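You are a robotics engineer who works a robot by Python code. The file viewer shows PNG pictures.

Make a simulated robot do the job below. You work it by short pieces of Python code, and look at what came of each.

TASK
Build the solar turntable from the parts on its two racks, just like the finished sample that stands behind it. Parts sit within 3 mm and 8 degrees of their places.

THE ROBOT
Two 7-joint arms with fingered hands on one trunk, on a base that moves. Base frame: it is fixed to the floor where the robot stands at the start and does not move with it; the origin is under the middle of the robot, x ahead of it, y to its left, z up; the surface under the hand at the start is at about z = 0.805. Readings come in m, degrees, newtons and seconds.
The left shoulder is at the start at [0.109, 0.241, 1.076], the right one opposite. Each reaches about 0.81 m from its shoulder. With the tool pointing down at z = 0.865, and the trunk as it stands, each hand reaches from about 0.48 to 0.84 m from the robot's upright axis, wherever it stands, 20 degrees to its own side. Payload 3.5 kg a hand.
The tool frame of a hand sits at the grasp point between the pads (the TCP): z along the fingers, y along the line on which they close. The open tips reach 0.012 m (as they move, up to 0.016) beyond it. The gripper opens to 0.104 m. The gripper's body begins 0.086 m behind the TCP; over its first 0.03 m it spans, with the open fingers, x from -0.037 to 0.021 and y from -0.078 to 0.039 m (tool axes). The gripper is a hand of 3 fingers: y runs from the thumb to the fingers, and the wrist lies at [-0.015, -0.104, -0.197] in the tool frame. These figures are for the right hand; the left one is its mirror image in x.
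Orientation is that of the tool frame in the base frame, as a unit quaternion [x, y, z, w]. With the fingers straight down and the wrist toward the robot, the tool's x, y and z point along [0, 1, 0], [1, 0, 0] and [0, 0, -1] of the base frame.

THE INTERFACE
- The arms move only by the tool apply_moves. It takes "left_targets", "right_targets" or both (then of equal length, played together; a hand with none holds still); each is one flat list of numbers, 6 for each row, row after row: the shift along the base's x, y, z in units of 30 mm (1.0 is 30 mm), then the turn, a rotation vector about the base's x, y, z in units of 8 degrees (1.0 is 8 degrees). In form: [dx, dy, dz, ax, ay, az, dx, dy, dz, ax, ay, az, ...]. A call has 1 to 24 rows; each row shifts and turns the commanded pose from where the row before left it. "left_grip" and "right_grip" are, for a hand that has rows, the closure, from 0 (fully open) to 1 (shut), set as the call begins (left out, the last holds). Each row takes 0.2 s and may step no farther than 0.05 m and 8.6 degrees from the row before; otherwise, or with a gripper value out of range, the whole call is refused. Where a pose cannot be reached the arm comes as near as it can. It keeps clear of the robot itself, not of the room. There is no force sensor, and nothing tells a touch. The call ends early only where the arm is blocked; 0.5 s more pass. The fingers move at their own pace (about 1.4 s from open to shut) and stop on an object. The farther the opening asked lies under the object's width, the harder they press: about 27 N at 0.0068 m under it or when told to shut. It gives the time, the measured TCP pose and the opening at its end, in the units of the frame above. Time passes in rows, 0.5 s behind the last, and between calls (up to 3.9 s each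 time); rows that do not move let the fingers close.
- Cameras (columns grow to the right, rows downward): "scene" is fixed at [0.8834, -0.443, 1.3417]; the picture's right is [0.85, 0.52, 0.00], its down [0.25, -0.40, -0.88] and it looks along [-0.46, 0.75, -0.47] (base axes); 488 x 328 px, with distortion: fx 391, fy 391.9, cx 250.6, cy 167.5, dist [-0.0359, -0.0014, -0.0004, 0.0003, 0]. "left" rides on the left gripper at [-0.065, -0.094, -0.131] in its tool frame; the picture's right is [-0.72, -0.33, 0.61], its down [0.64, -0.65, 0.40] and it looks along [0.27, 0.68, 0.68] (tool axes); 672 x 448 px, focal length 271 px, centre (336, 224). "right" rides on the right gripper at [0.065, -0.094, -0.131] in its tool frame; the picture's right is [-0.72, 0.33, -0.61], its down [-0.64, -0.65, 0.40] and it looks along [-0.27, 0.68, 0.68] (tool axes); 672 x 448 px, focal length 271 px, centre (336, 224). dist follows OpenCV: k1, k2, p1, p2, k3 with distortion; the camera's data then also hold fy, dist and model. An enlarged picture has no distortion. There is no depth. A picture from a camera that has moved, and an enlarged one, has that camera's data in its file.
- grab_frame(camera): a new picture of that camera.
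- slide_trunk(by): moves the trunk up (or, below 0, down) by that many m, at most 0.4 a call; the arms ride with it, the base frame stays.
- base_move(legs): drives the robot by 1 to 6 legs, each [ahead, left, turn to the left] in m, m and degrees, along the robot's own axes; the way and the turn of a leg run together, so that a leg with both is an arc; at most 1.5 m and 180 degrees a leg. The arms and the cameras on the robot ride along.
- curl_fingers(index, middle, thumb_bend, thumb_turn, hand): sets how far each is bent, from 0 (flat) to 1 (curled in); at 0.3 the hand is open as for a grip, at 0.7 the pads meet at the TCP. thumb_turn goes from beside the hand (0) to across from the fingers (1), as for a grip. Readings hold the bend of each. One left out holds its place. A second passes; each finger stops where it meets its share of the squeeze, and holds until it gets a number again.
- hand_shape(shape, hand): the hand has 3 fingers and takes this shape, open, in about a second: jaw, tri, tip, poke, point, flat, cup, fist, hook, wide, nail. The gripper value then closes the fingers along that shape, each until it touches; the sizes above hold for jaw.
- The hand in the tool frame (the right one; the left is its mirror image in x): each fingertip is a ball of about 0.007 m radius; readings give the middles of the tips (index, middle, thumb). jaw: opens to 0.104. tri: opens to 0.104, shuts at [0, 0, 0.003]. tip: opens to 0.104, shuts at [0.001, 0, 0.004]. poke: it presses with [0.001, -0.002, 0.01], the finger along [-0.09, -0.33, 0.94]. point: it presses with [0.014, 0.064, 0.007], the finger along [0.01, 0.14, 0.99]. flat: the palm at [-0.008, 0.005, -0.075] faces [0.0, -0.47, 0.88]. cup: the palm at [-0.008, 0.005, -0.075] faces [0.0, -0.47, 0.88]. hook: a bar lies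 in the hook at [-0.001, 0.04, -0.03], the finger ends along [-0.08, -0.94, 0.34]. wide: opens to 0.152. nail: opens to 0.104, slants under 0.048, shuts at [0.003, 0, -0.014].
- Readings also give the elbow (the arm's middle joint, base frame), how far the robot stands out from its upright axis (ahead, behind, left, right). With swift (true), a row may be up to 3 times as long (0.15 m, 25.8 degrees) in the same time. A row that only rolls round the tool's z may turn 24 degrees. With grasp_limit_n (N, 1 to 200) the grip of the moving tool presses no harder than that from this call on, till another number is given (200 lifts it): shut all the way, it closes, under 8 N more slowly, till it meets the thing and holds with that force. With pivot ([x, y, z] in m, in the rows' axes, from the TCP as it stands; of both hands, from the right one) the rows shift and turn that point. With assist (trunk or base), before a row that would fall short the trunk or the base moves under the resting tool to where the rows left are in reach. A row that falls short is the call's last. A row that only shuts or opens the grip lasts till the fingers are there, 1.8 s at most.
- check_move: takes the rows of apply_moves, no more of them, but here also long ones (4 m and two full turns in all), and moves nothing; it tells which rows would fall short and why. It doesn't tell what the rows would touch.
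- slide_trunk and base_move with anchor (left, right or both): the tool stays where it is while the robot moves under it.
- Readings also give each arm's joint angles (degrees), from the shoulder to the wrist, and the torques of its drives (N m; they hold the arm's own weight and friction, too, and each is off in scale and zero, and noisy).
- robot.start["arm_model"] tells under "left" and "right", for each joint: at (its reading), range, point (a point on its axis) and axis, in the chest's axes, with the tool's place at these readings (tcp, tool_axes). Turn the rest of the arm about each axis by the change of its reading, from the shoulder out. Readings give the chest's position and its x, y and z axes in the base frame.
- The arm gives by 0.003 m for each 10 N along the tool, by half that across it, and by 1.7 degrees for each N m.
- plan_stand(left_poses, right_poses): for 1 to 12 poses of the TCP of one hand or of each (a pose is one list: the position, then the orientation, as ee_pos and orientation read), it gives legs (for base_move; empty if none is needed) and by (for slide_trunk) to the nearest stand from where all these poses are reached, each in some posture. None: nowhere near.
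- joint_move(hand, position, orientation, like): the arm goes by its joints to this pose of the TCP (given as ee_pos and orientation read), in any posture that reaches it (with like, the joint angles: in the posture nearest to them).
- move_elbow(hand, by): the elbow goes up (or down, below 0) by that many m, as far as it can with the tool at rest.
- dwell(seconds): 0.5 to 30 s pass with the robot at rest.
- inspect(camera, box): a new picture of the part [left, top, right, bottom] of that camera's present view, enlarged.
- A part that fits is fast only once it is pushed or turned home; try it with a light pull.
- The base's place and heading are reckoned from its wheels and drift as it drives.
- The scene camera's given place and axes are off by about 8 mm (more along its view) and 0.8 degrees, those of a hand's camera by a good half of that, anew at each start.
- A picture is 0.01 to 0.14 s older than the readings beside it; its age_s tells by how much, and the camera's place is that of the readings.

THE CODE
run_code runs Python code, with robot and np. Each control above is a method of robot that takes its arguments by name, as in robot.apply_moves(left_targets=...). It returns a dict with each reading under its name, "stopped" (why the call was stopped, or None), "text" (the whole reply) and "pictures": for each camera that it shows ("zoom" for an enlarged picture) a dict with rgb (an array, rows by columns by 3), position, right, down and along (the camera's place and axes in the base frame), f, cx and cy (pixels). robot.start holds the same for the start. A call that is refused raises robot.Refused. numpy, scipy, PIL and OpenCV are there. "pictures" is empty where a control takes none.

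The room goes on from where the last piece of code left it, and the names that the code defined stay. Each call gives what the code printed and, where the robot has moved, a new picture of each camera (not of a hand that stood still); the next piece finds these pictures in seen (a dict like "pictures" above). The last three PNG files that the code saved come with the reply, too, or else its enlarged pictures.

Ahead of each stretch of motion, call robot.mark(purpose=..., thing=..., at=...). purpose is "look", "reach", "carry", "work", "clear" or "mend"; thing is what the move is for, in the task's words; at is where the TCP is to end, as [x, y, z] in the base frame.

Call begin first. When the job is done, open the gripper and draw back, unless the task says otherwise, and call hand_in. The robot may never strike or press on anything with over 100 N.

Request:
begin()

```text
The code runs in /workdir/runs/start0.
time_s: 0.0
left_ee_pos: [0.3521, 0.474, 1.1039]
left_orientation: [0.707, 0.707, 0.0, 0.0]
left_width: 0.1034
left_shape: jaw
left_bend: [0.3, 0.3, 0.3, 0.97]
left_fingertips: [[-0.0055, 0.0583, 0.0023], [0.0114, 0.059, 0.004], [0.0009, -0.0593, 0.0015]]
left_joint angles: [14.8, 81.4, 61.5, 114.6, 94.0, -115.2, 18.8]
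left_joint torques: [3.32, 11.62, 2.72, -0.88, -0.1, 0.51, 0.02]
left_elbow: [0.1241, 0.5442, 1.0597]
right_ee_pos: [0.5207, 0.0242, 1.1302]
right_orientation: [0.707, 0.707, -0.001, 0.0]
right_width: 0.1035
right_shape: jaw
right_bend: [0.3, 0.3, 0.3, 0.97]
right_fingertips: [[0.0059, 0.0584, 0.0026], [-0.0111, 0.0589, 0.0038], [-0.0006, -0.0594, 0.0026]]
right_joint angles: [121.1, 2.0, -59.9, 84.5, 64.5, -115.2, 71.2]
right_joint torques: [12.91, 1.56, 3.5, -2.46, -0.6, 0.42, -0.08]
right_elbow: [0.3937, -0.2279, 1.177]
trunk travel left (down, up): [-0.175, 0.579]
robot x, y, heading: [-0.0036, -0.0001, 0.2]
stands out: [0.596, 0.24, 0.603, 0.306]
chest position: [0.0902, 0.0004, 1.0799]
chest axes: [[0.9685, 0.0, -0.2489], [0.0, 1.0, 0.0], [0.2489, 0.0, 0.9685]]
at 0 s; pictures: scene, right, left
```

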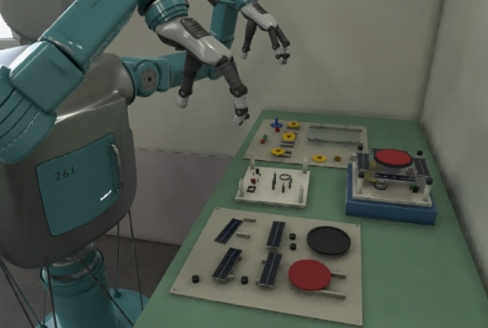

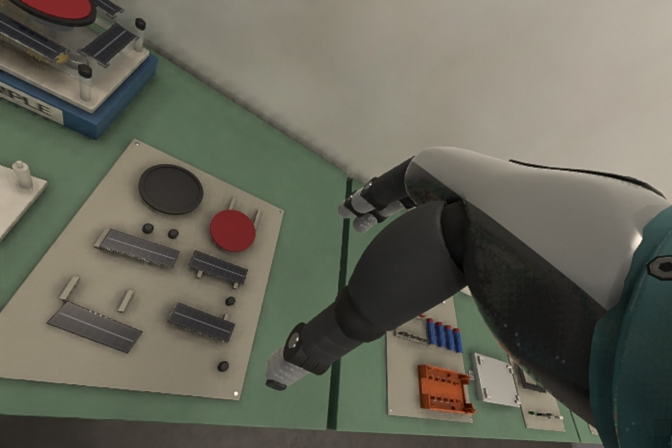

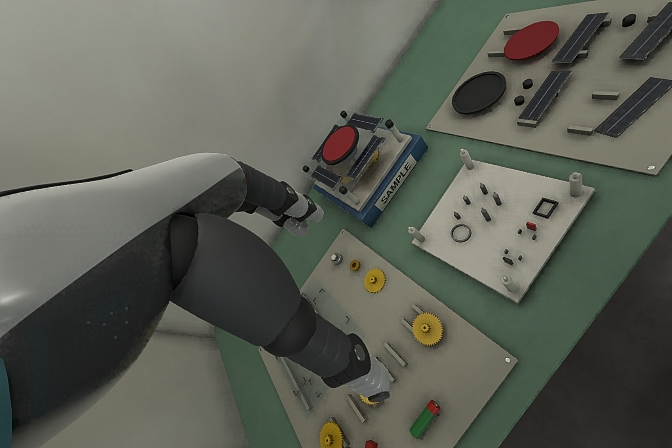

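```python
import numpy as np, json
from PIL import Image
s=robot.start
for k,v in s.items():
    if k not in('pictures','text'): print(k, v)
for c,p in s['pictures'].items():
    print(c,{k:v for k,v in p.items() if k!='rgb'})
r=robot.inspect(camera='scene',box=[335,130,445,230])
print({k:v for k,v in r['pictures']['zoom'].items() if k!='rgb'}, r['pictures']['zoom']['rgb'].shape)
r=robot.inspect(camera='scene',box=[235,105,375,175])
r=robot.inspect(camera='scene',box=[225,150,325,215])
```

```text
stopped None
time_s 0.0
left_ee_pos [0.3521, 0.474, 1.1039]
left_orientation [0.707, 0.707, 0.0, 0.0]
left_width 0.1034
left_shape jaw
left_bend [0.3, 0.3, 0.3, 0.97]
left_fingertips [[-0.0055, 0.0583, 0.0023], [0.0114, 0.059, 0.004], [0.0009, -0.0593, 0.0015]]
left_joint angles [14.8, 81.4, 61.5, 114.6, 94.0, -115.2, 18.8]
left_joint torques [3.32, 11.62, 2.72, -0.88, -0.1, 0.51, 0.02]
left_elbow [0.1241, 0.5442, 1.0597]
right_ee_pos [0.5207, 0.0242, 1.1302]
right_orientation [0.707, 0.707, -0.001, 0.0]
right_width 0.1035
right_shape jaw
right_bend [0.3, 0.3, 0.3, 0.97]
right_fingertips [[0.0059, 0.0584, 0.0026], [-0.0111, 0.0589, 0.0038], [-0.0006, -0.0594, 0.0026]]
right_joint angles [121.1, 2.0, -59.9, 84.5, 64.5, -115.2, 71.2]
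right_joint torques [12.91, 1.56, 3.5, -2.46, -0.6, 0.42, -0.08]
right_elbow [0.3937, -0.2279, 1.177]
trunk travel left (down, up) [-0.175, 0.579]
robot x, y, heading [-0.0036, -0.0001, 0.2]
stands out [0.596, 0.24, 0.603, 0.306]
chest position [0.0902, 0.0004, 1.0799]
chest axes [[0.9685, 0.0, -0.2489], [0.0, 1.0, 0.0], [0.2489, 0.0, 0.9685]]
arm_model {'left': {'at': [14.75, 81.44, 61.55, 114.57, 94.03, -115.17, 18.83], 'range': [[-66.0, 170.0], [-23.0, 147.0], [-147.0, 147.0], [2.0, 144.0], [-164.0, 164.0], [-115.0, 115.0], [-172.0, 172.0]], 'point': [[0.02, 0.1735, 0.0], [0.02, 0.2405, 0.0], [0.0234, 0.33, -0.013], [0.0383, 0.5425, -0.0158], [0.0602, 0.5439, 0.0752], [0.0984, 0.4886, 0.2522], [0.1414, 0.4886, 0.2179]], 'axis': [[0.0, -1.0, 0.0], [0.967, 0.0, 0.2547], [-0.0379, -0.9888, 0.144], [0.9702, -0.071, -0.2317], [-0.2019, 0.292, -0.9349], [-0.2018, -0.9464, -0.2521], [-0.7816, 0.0005, 0.6238]], 'slides': [False, False, False, False, False, False, False], 'tcp': [0.2486, 0.4734, 0.0871], 'tool_axes': [[0.0004, 1.0, -0.0003], [0.9686, -0.0004, 0.2488], [0.2488, -0.0004, -0.9686]]}, 'right': {'at': [121.11, 1.98, -59.86, 84.46, 64.51, -115.16, 71.2], 'range': [[-66.0, 170.0], [-23.0, 147.0], [-147.0, 147.0], [2.0, 144.0], [-164.0, 164.0], [-115.0, 115.0], [-172.0, 172.0]], 'point': [[0.02, -0.1735, 0.0], [0.02, -0.2405, 0.0], [0.0974, -0.2436, 0.0467], [0.2714, -0.2261, 0.1685], [0.2831, -0.1532, 0.226], [0.2547, 0.0091, 0.3193], [0.2977, 0.0091, 0.285]], 'axis': [[0.0, -1.0, 0.0], [0.5166, 0.0, -0.8562], [0.8557, -0.0346, 0.5163], [-0.4616, -0.5017, 0.7315], [-0.1501, 0.8569, 0.4931], [0.5905, -0.3223, 0.7399], [0.7815, -0.0004, -0.6239]], 'slides': [False, False, False, False, False, False, False], 'tcp': [0.4049, 0.0241, 0.1542], 'tool_axes': [[0.0003, 1.0, -0.0002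], [0.9686, -0.0002, 0.2487], [0.2487, -0.0003, -0.9686]]}}
scene {'position': array([ 0.8834, -0.443 ,  1.3417]), 'right': array([0.8546, 0.5192, 0.    ]), 'down': array([ 0.2453, -0.4038, -0.8813]), 'along': array([-0.4576,  0.7532, -0.4725]), 'f': 391.0, 'cx': 250.6, 'cy': 167.5, 'fy': 391.9, 'dist': array([-0.0359, -0.0014, -0.0004,  0.0003,  0.    ]), 'model': 'radial', 'age_s': 0.1}
right {'position': array([0.4265, 0.0889, 1.2604]), 'right': array([ 0.326 , -0.7196,  0.613 ]), 'down': array([-0.6528, -0.6404, -0.4047]), 'along': array([ 0.6839, -0.2681, -0.6786]), 'f': 271.2, 'cx': 336.0, 'cy': 224.0, 'age_s': 0.086}
left {'position': array([0.2574, 0.4096, 1.2358]), 'right': array([-0.3259, -0.7203, -0.6123]), 'down': array([-0.6531,  0.6398, -0.4051]), 'along': array([ 0.6837,  0.2678, -0.6789]), 'f': 271.2, 'cx': 336.0, 'cy': 224.0, 'age_s': 0.1}
{'position': array([ 0.8834, -0.443 ,  1.3417]), 'right': array([0.8546, 0.5192, 0.    ]), 'down': array([ 0.2453, -0.4038, -0.8813]), 'along': array([-0.4576,  0.7532, -0.4725]), 'f': 1271.4, 'cx': -212.8, 'cy': 122.5, 'age_s': 0.1} (327, 488, 3)
at 0 s; pictures: 002_zoom.png, 003_zoom.png, 004_zoom.png
```

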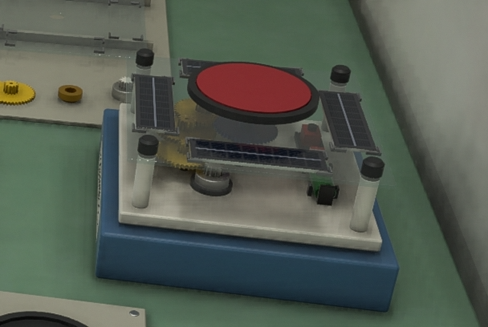

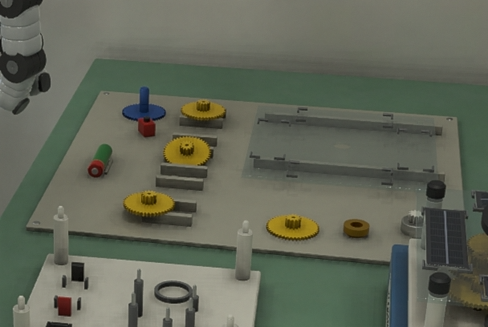

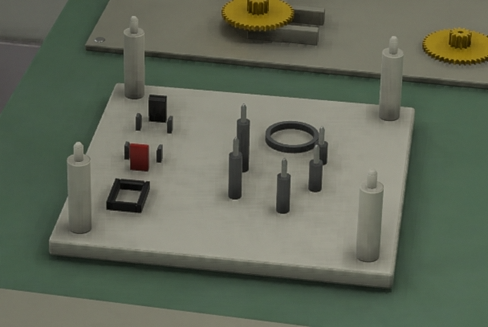

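```python
import os
print(os.listdir('.'))
def zoom(cam,box,name=None):
    r=robot.inspect(camera=cam,box=list(box)); p=r['pictures']['zoom']
    return p
Z={}
Z['L_sample']=zoom('left',[295,100,440,230])
Z['L_base']=zoom('left',[400,140,610,310])
Z['L_rack']=zoom('left',[260,220,520,448])
for k in Z: print(k,Z[k]['rgb'].shape,Z[k]['f'])
```

```text
['now.json', '.link', '.new', '.mark', '.shown', 'printed.txt', 'pics']
L_sample (448, 672, 3) 934.7
L_base (448, 672, 3) 714.8
L_rack (448, 672, 3) 533.0
at 0 s; pictures: 005_zoom.png, 006_zoom.png, 007_zoom.png
```

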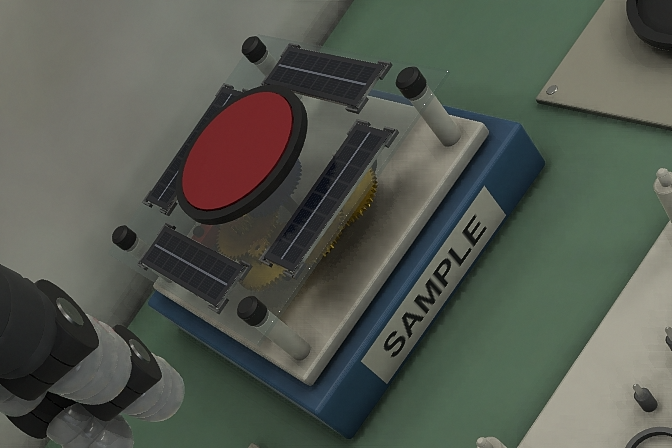

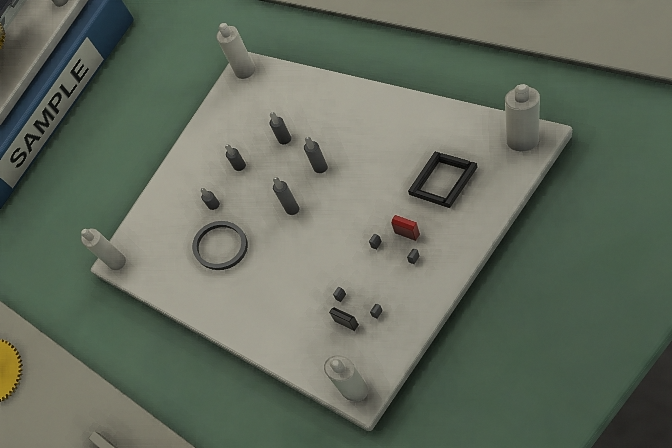

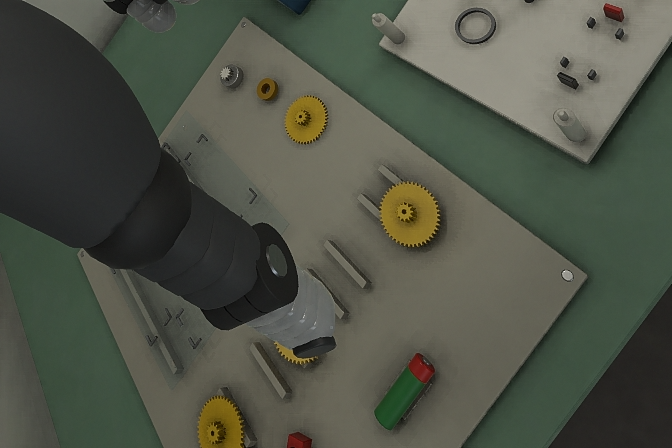

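```python
import cv2
def save(img,name,scale=1):
    im=Image.fromarray(np.asarray(img).astype(np.uint8))
    if scale!=1: im=im.resize((int(im.width*scale),int(im.height*scale)),Image.BICUBIC)
    im.save(name)
def gam(img,g=0.7):
    return (255*(np.asarray(img)/255.)**g).clip(0,255).astype(np.uint8)
Z['S_s1']=zoom('scene',[352,142,433,196])
Z['R_s']=zoom('right',[0,0,168,140])
Z['L_s2']=zoom('left',[305,110,417,200])
save(gam(Z['S_s1']['rgb']),'a.png',2.5)
save(gam(Z['R_s']['rgb']),'b.png',2)
save(gam(Z['L_s2']['rgb']),'c.png',2)
```

```text
at 0 s; pictures: a.png, b.png, c.png
```

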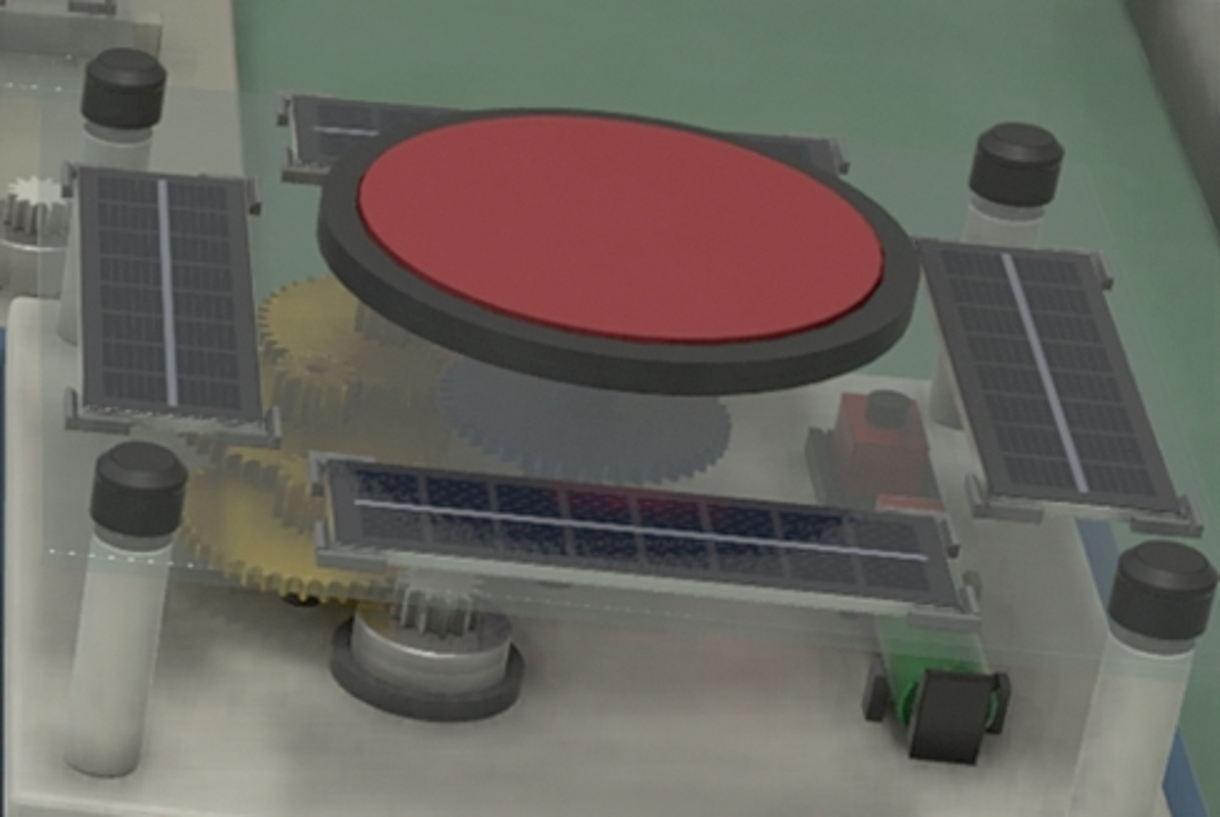

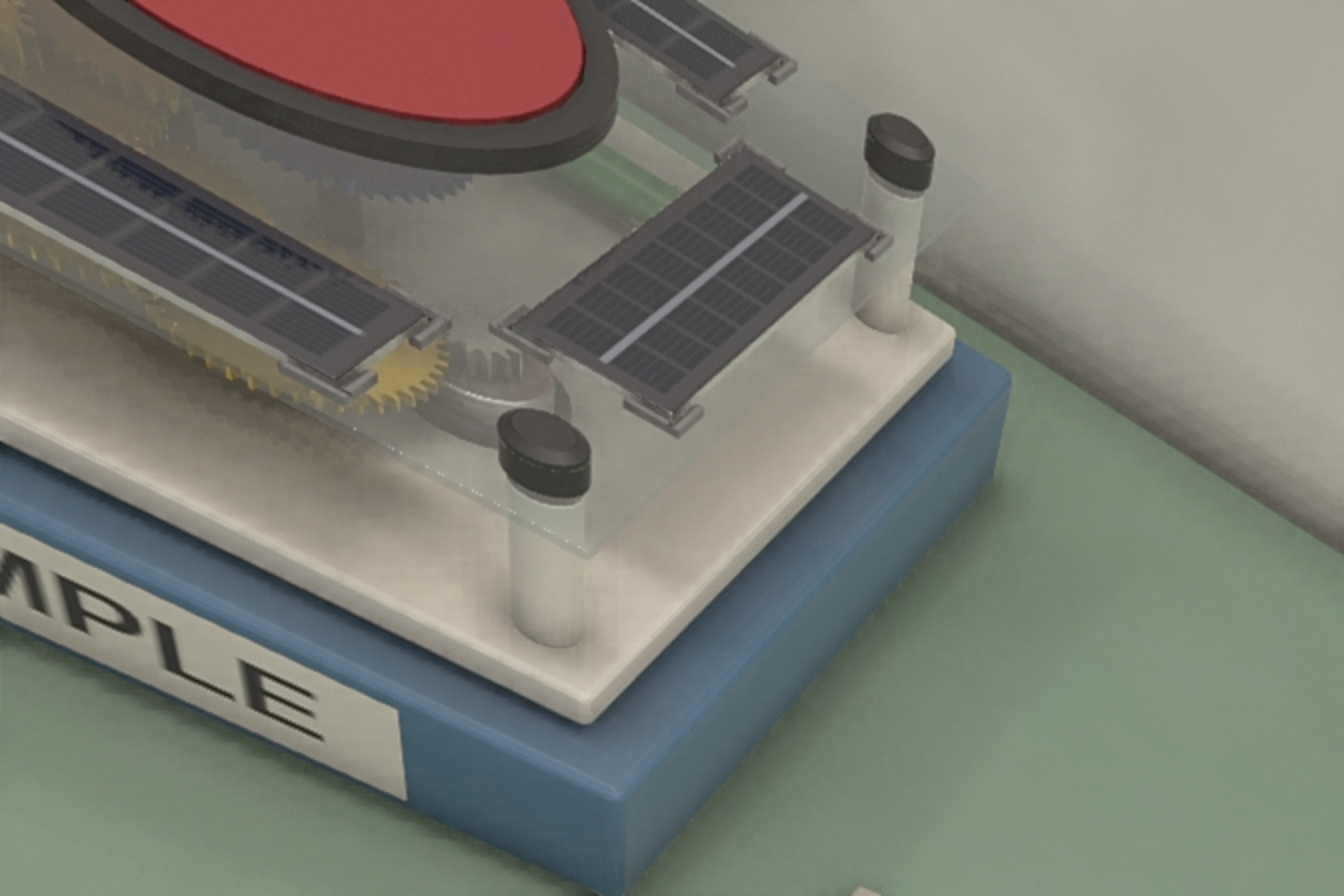

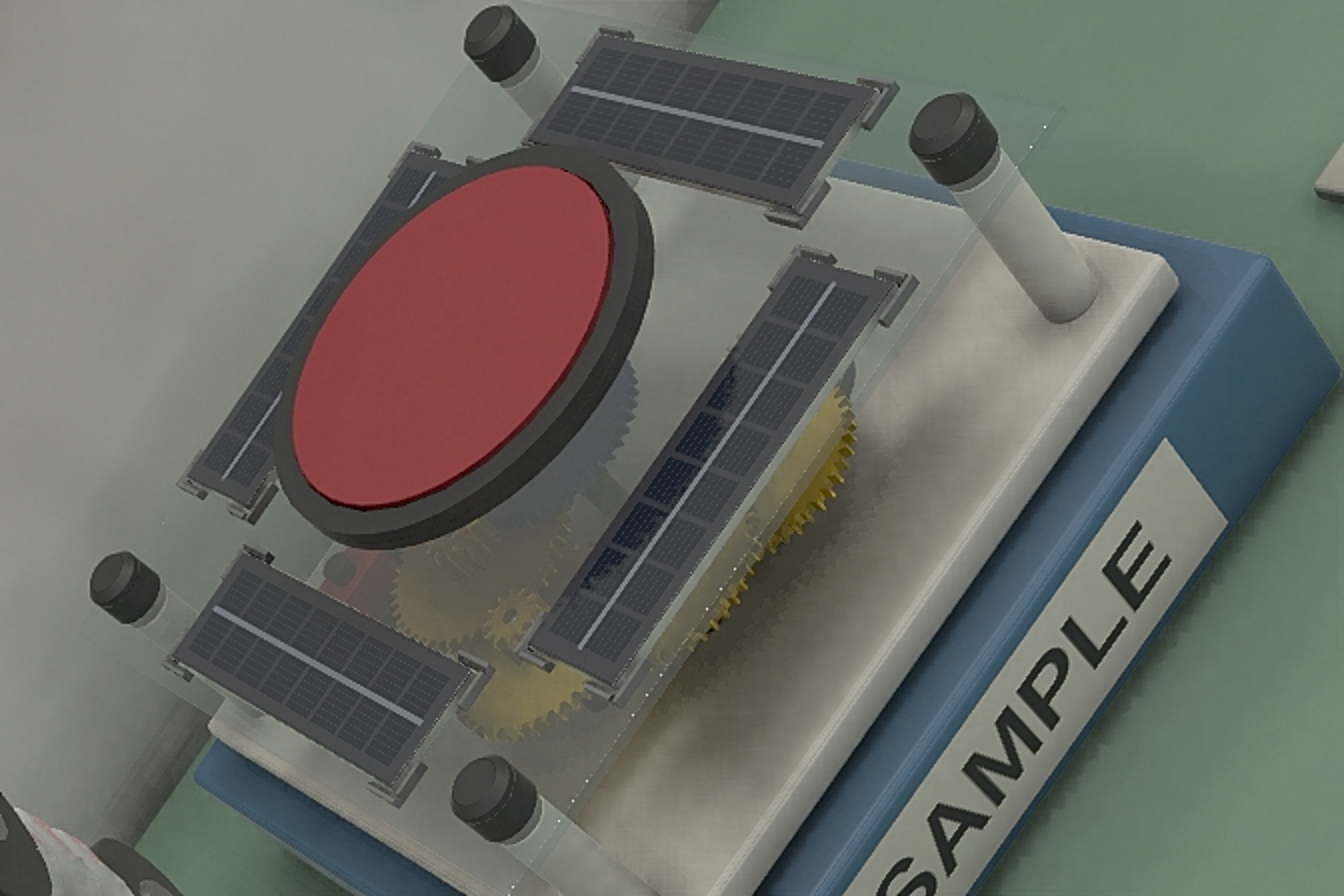

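```python
from scipy.spatial.transform import Rotation as Rot
SZ={'scene':(488,328),'left':(672,448),'right':(672,448)}
def proj(p,X):
    X=np.asarray(X,float); d=X-p['position']
    z=d@p['along']; 
    return np.stack([p['cx']+p['f']*(d@p['right'])/z, p['cy']+p.get('fy',p['f'])*(d@p['down'])/z],-1)
def ray(p,uv):
    uv=np.asarray(uv,float)
    d=p['along']+((uv[...,0]-p['cx'])/p['f'])[...,None]*p['right']+((uv[...,1]-p['cy'])/p.get('fy',p['f']))[...,None]*p['down']
    return d/np.linalg.norm(d,axis=-1,keepdims=True)
def onz(p,uv,z):
    d=ray(p,uv); t=(z-p['position'][2])/d[...,2]
    return p['position']+t[...,None]*d
def tri(obs):
    A=np.zeros((3,3));b=np.zeros(3)
    for p,uv in obs:
        d=ray(p,uv);M=np.eye(3)-np.outer(d,d);A+=M;b+=M@p['position']
    X=np.linalg.solve(A,b)
    res=[np.linalg.norm(np.cross(X-p['position'],ray(p,uv))) for p,uv in obs]
    return X,np.array(res)
def hires(cam,box=None,s=4):
    W,H=SZ[cam]
    if box is None: box=[0,0,W,H]
    l,t,r,b=box
    tw,th=W/s,H/s
    tiles=[]
    nx=int(np.ceil((r-l-4)/(tw-4)));ny=int(np.ceil((b-t-4)/(th-4)))
    for j in range(max(ny,1)):
        for i in range(max(nx,1)):
            x0=min(l+i*(tw-4),W-tw);y0=min(t+j*(th-4),H-th)
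            tiles.append(zoom(cam,[int(x0),int(y0),int(x0+tw),int(y0+th)]))
    f0={'scene':391.,'left':271.2,'right':271.2}[cam]; c0={'scene':(250.6,167.5)}.get(cam,(336,224))
    out=dict(tiles[0]); out['f']=f0*s; out['cx']=(c0[0]-l)*s; out['cy']=(c0[1]-t)*s
    w,h=int((r-l)*s),int((b-t)*s)
    img=np.zeros((h,w,3),np.uint8)
    for T in tiles:
        k=out['f']/T['f']
        M=np.array([[k,0,out['cx']-k*T['cx']+0.5*k-0.5],[0,k,out['cy']-k*T['cy']+0.5*k-0.5]])
        wi=cv2.warpAffine(T['rgb'],M,(w,h),flags=cv2.INTER_CUBIC,borderMode=cv2.BORDER_REPLICATE)
        m=cv2.warpAffine(np.ones(T['rgb'].shape[:2],np.uint8),M,(w,h),flags=cv2.INTER_NEAREST)>0
        img[m]=wi[m]
    out['rgb']=img; out['cam']=cam
    return out
def ortho(p,x0,x1,y0,y1,z,res=0.0003,grid=0.01,g=0.75):
    # picture: up = +x, left = +y
    xs=np.arange(x1,x0,-res); ys=np.arange(y1,y0,-res)
    X=np.stack(list(np.meshgrid(xs,ys,indexing='ij'))+[np.full((len(xs),len(ys)),z)],-1)
    uv=proj(p,X).astype(np.float32)-0.5
    im=gam(cv2.remap(p['rgb'],uv[...,0],uv[...,1],cv2.INTER_CUBIC),g).copy()
    if grid:
        for x in np.arange(np.ceil(x0/grid)*grid,x1,grid):
            r=int(round((x1-x)/res)); cv2.line(im,(0,r),(8,r),(0,0,255),1); cv2.putText(im,'%.0f'%(x*1000),(10,r+4),0,0.35,(0,0,255),1)
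            for y in np.arange(np.ceil(y0/grid)*grid,y1,grid):
                c=int(round((y1-y)/res)); cv2.circle(im,(c,r),1,(0,255,255),-1)
        for n,y in enumerate(np.arange(np.ceil(y0/grid)*grid,y1,grid)):
            c=int(round((y1-y)/res)); cv2.line(im,(c,0),(c,8),(0,0,255),1); cv2.putText(im,'%.0f'%(y*1000),(c-12,20+10*(n%2)),0,0.35,(0,0,255),1)
    return im
import time
t=time.time()
HS=hires('scene',[160,100,450,328],6);print(time.time()-t)
HL=hires('left',[250,0,672,448],5);print(time.time()-t)
HR=hires('right',[0,0,300,420],5);print(time.time()-t)
save(gam(HS['rgb']),'a.png');save(gam(HL['rgb']),'b.png');save(gam(HR['rgb']),'c.png')
```

```text
11.349861860275269
30.01030206680298
39.6166296005249
at 0 s; pictures: a.png
```

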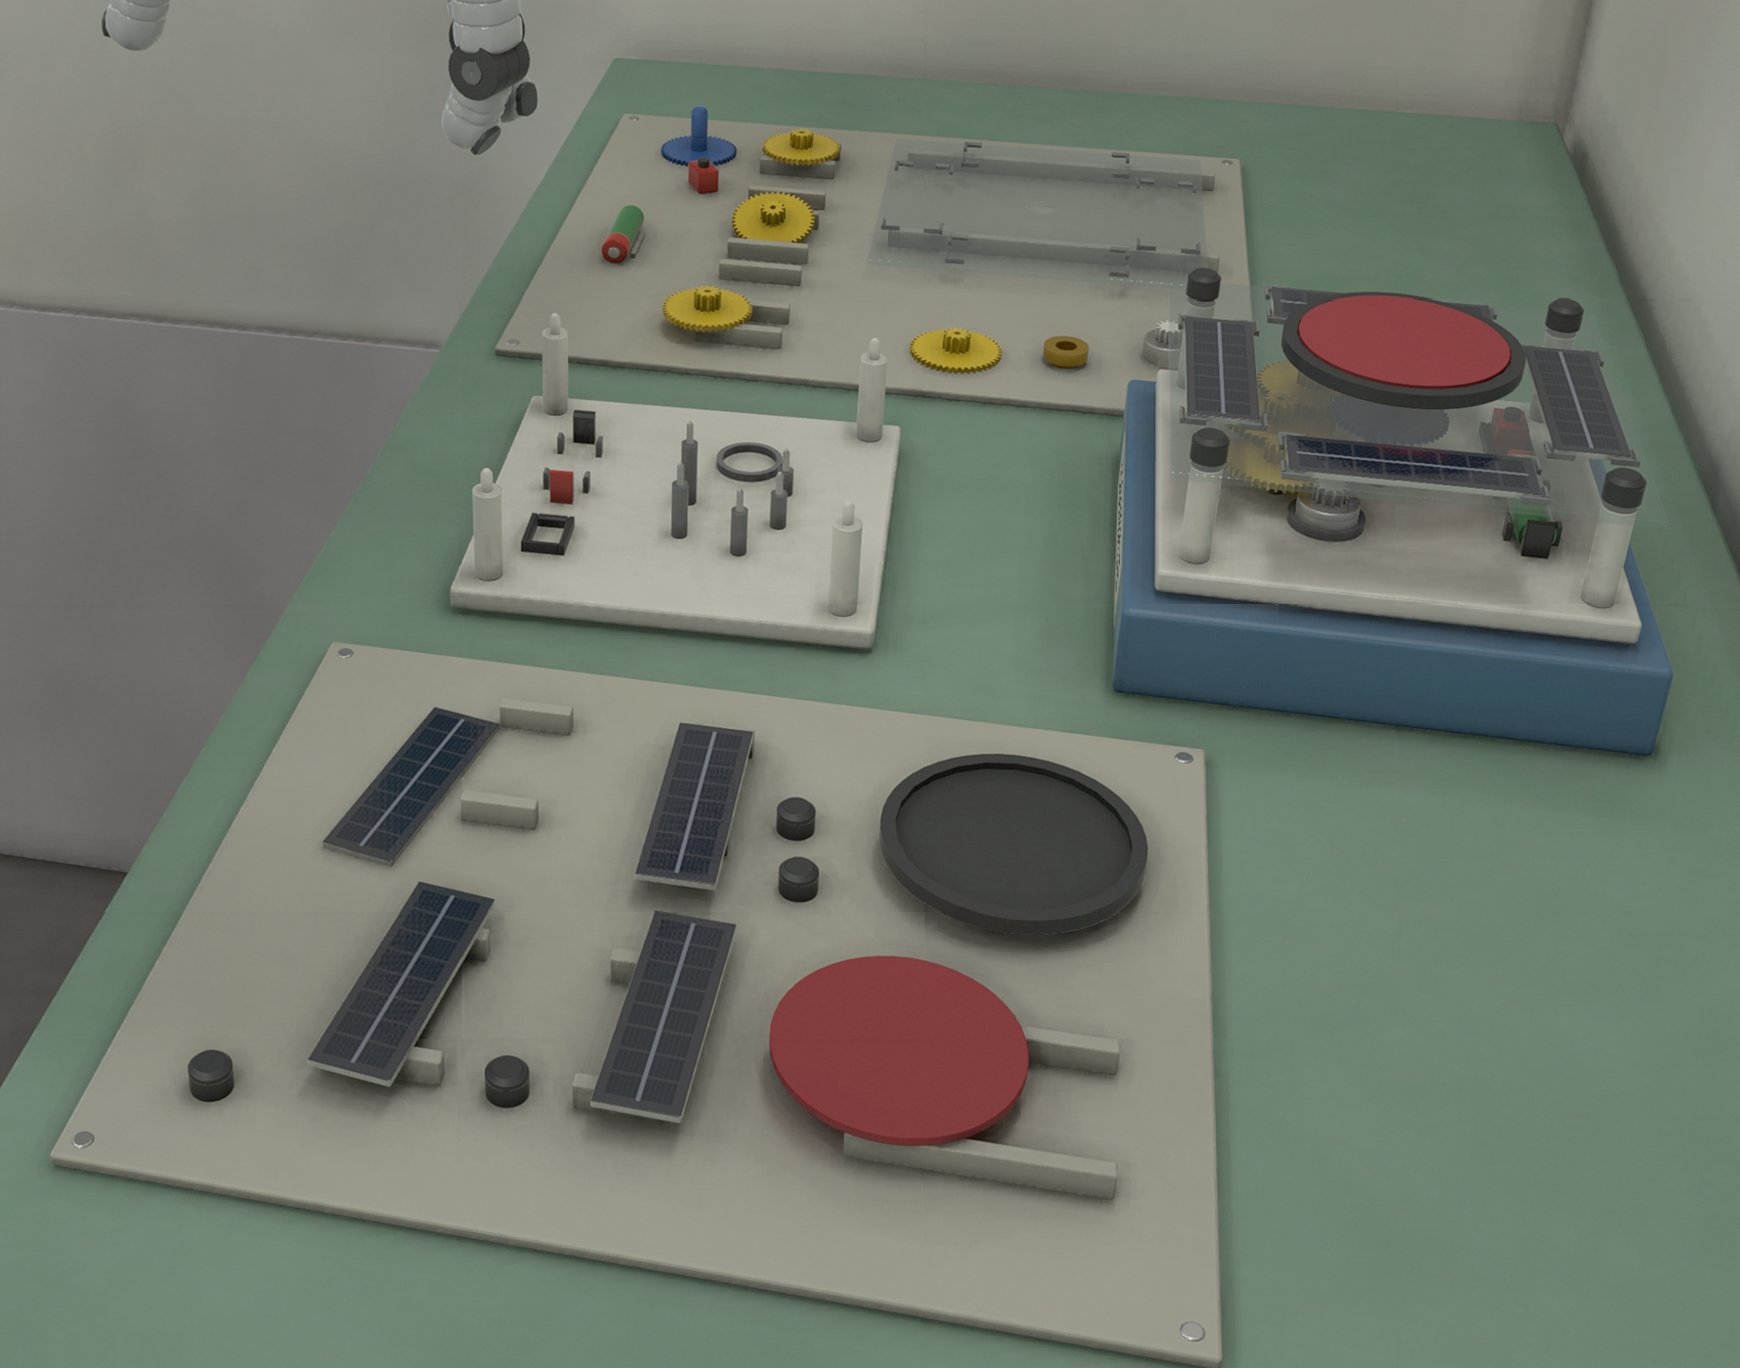

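View /workdir/runs/start0/b.png

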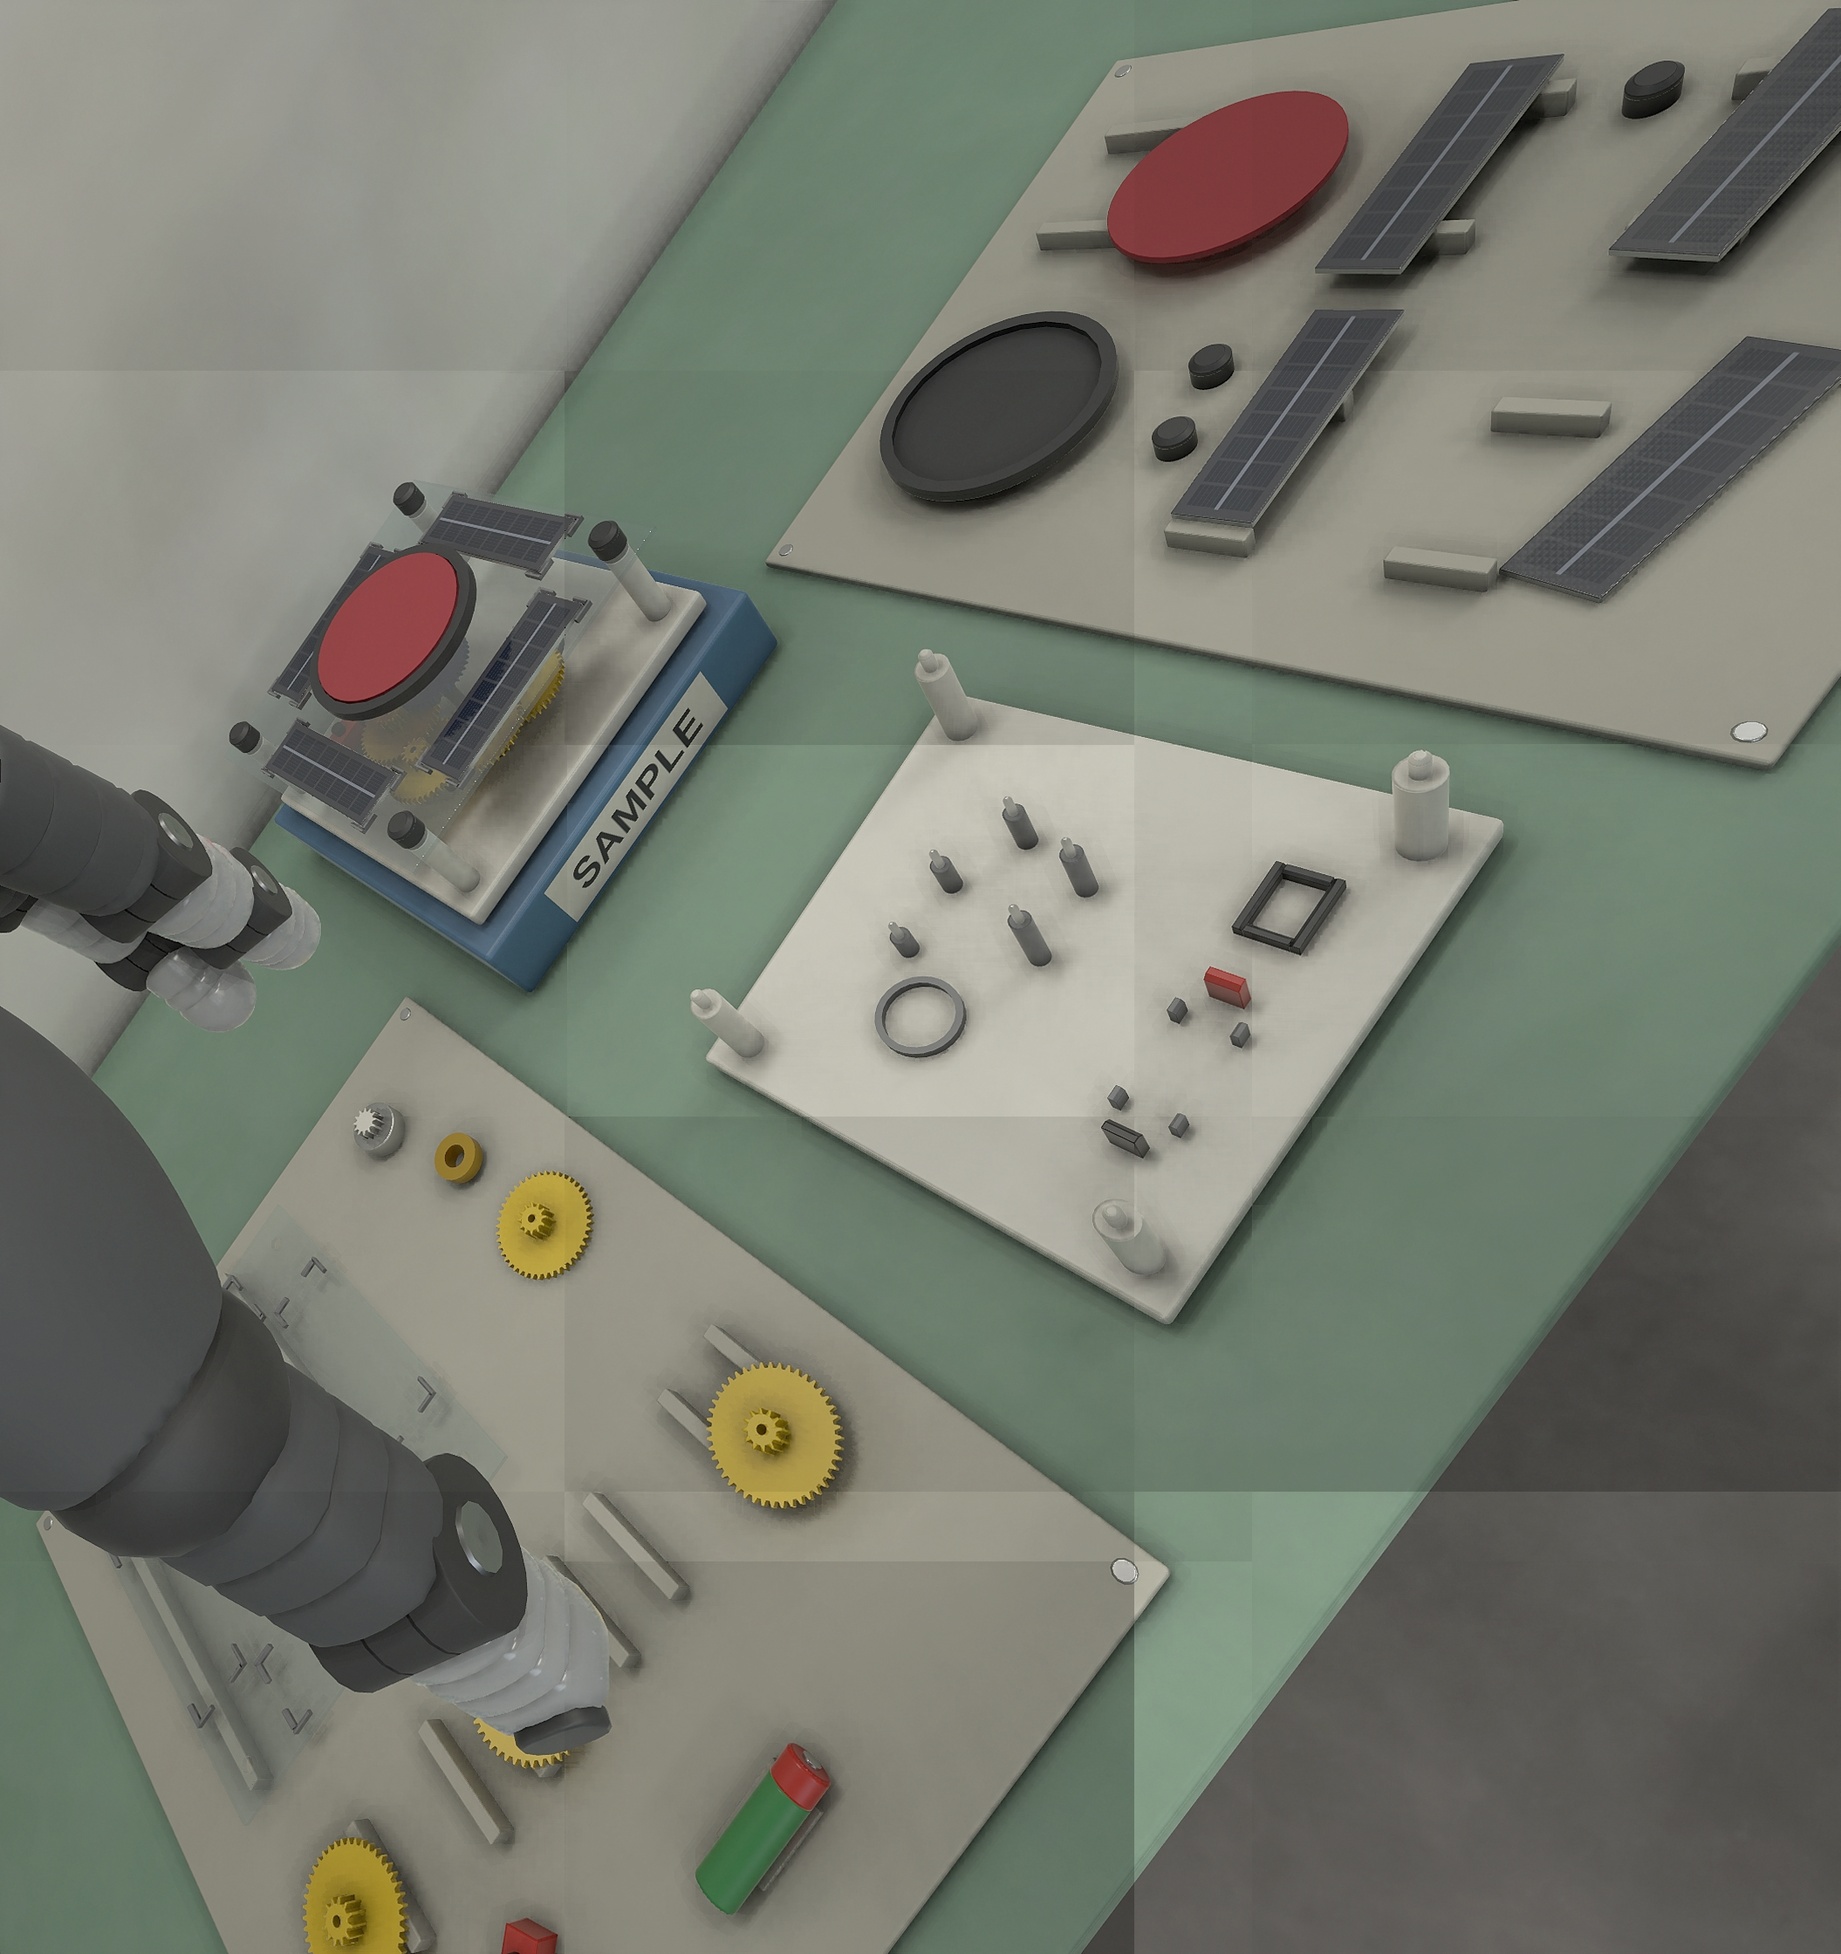

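View /workdir/runs/start0/c.png

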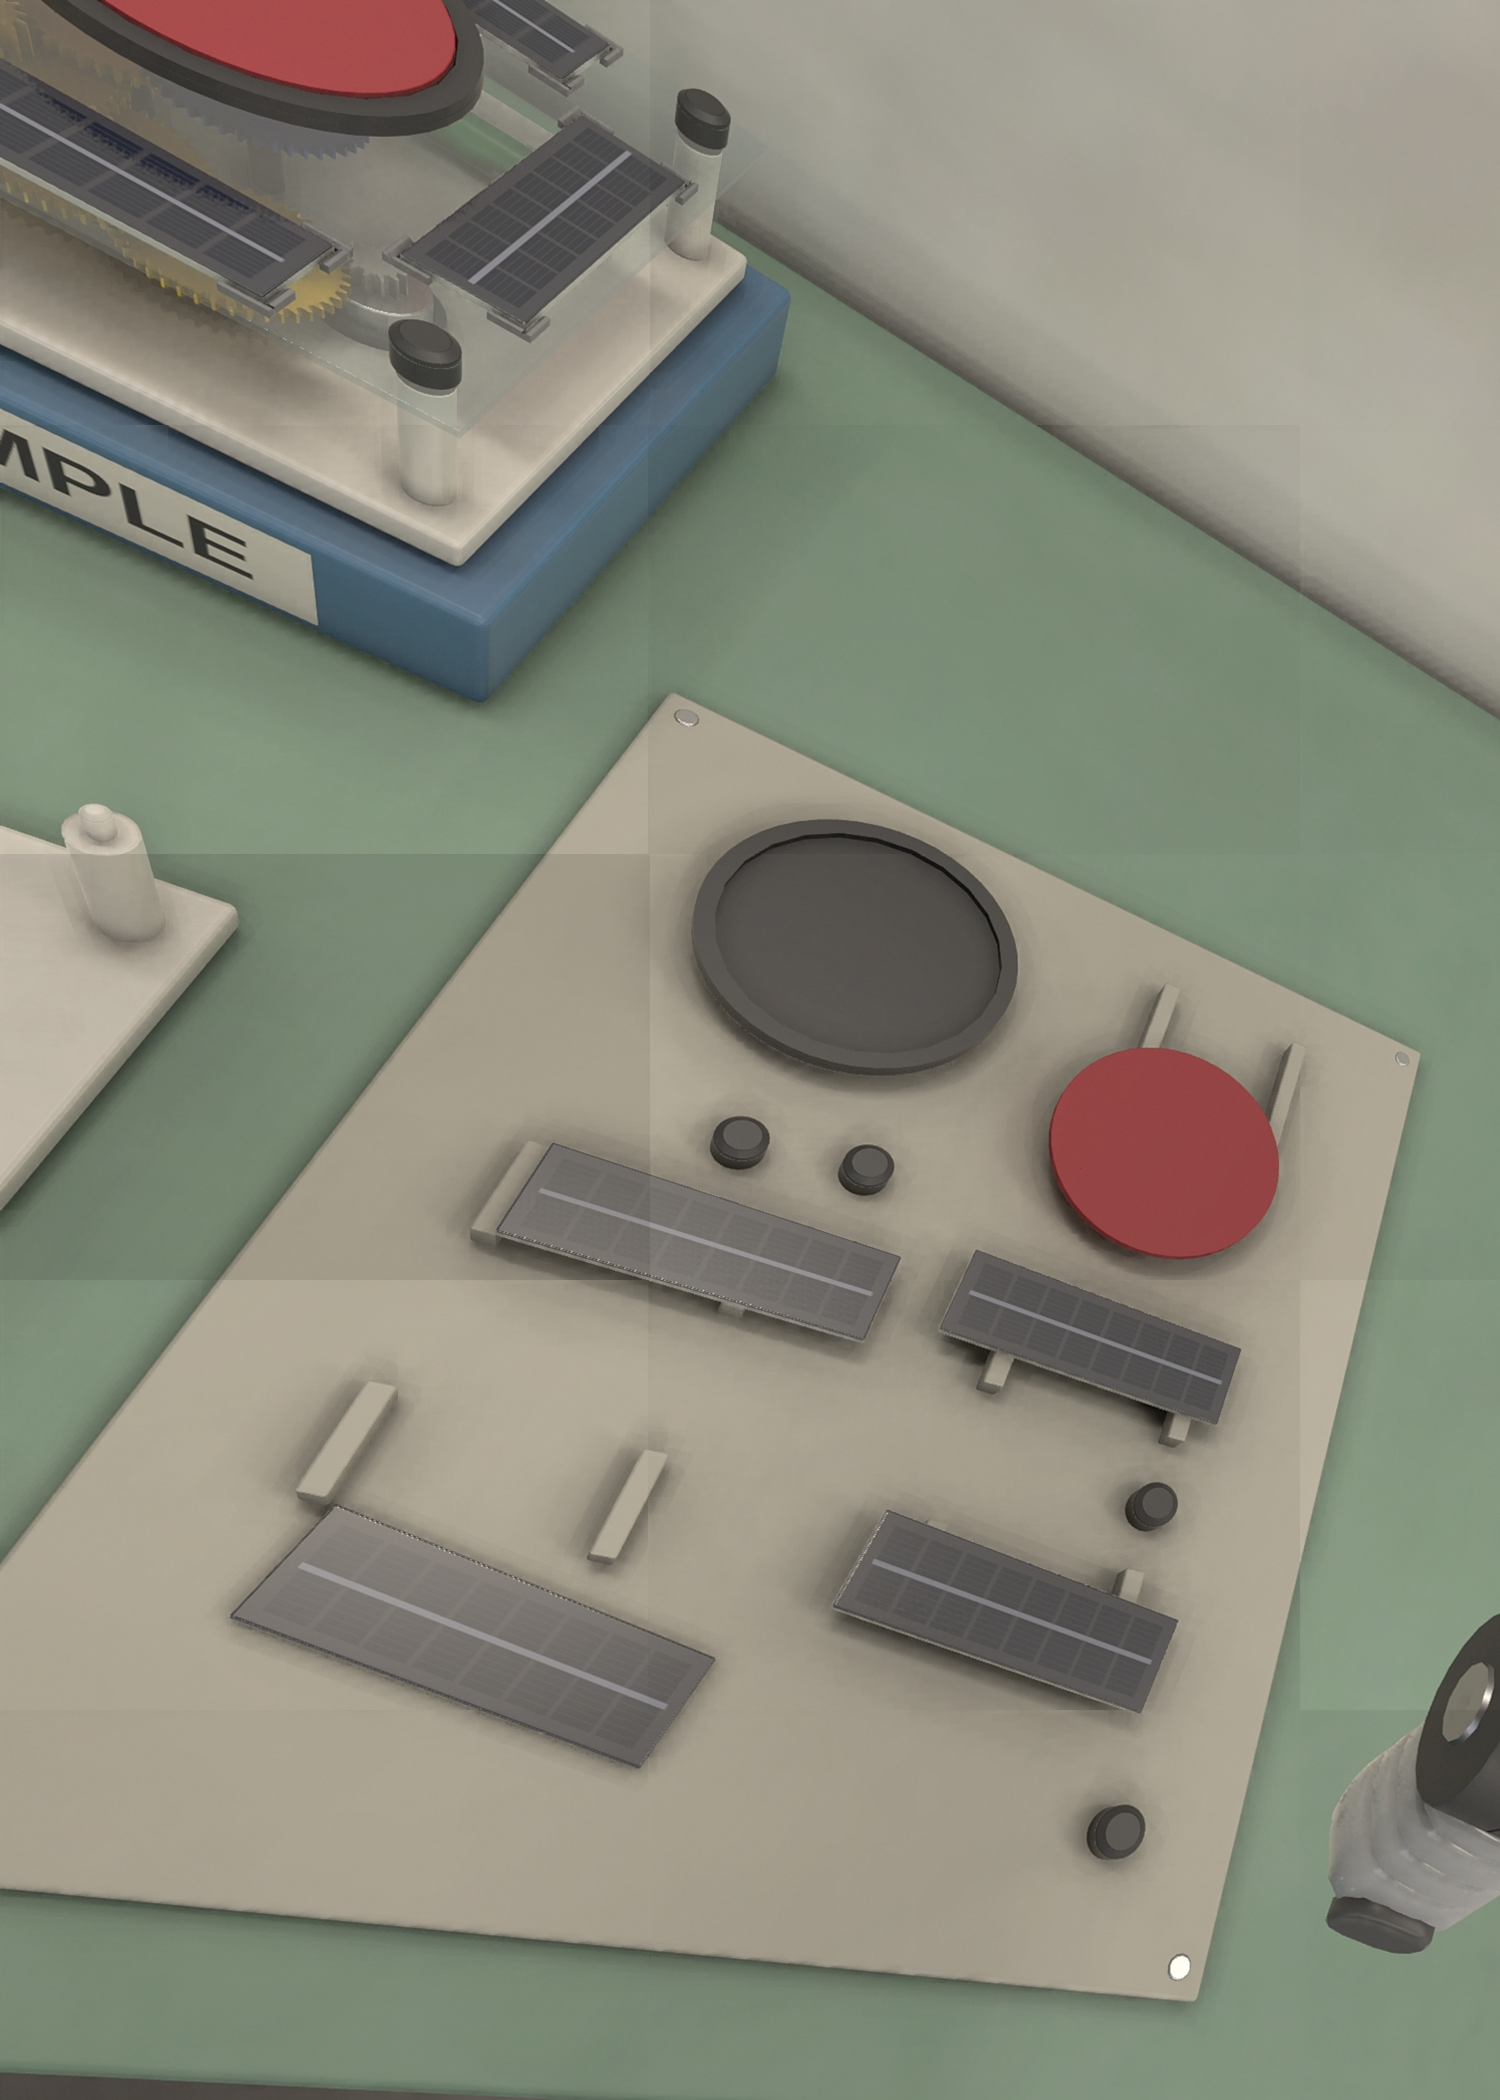

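```python
a=ortho(HS,0.28,0.92,-0.3,0.76,0.808,res=0.0007,grid=0.05)
b=ortho(HL,0.28,0.92,-0.3,0.76,0.808,res=0.0007,grid=0.05)
save(a,'a.png');save(b,'b.png')
```

```text
at 0 s; pictures: a.png, b.png
```

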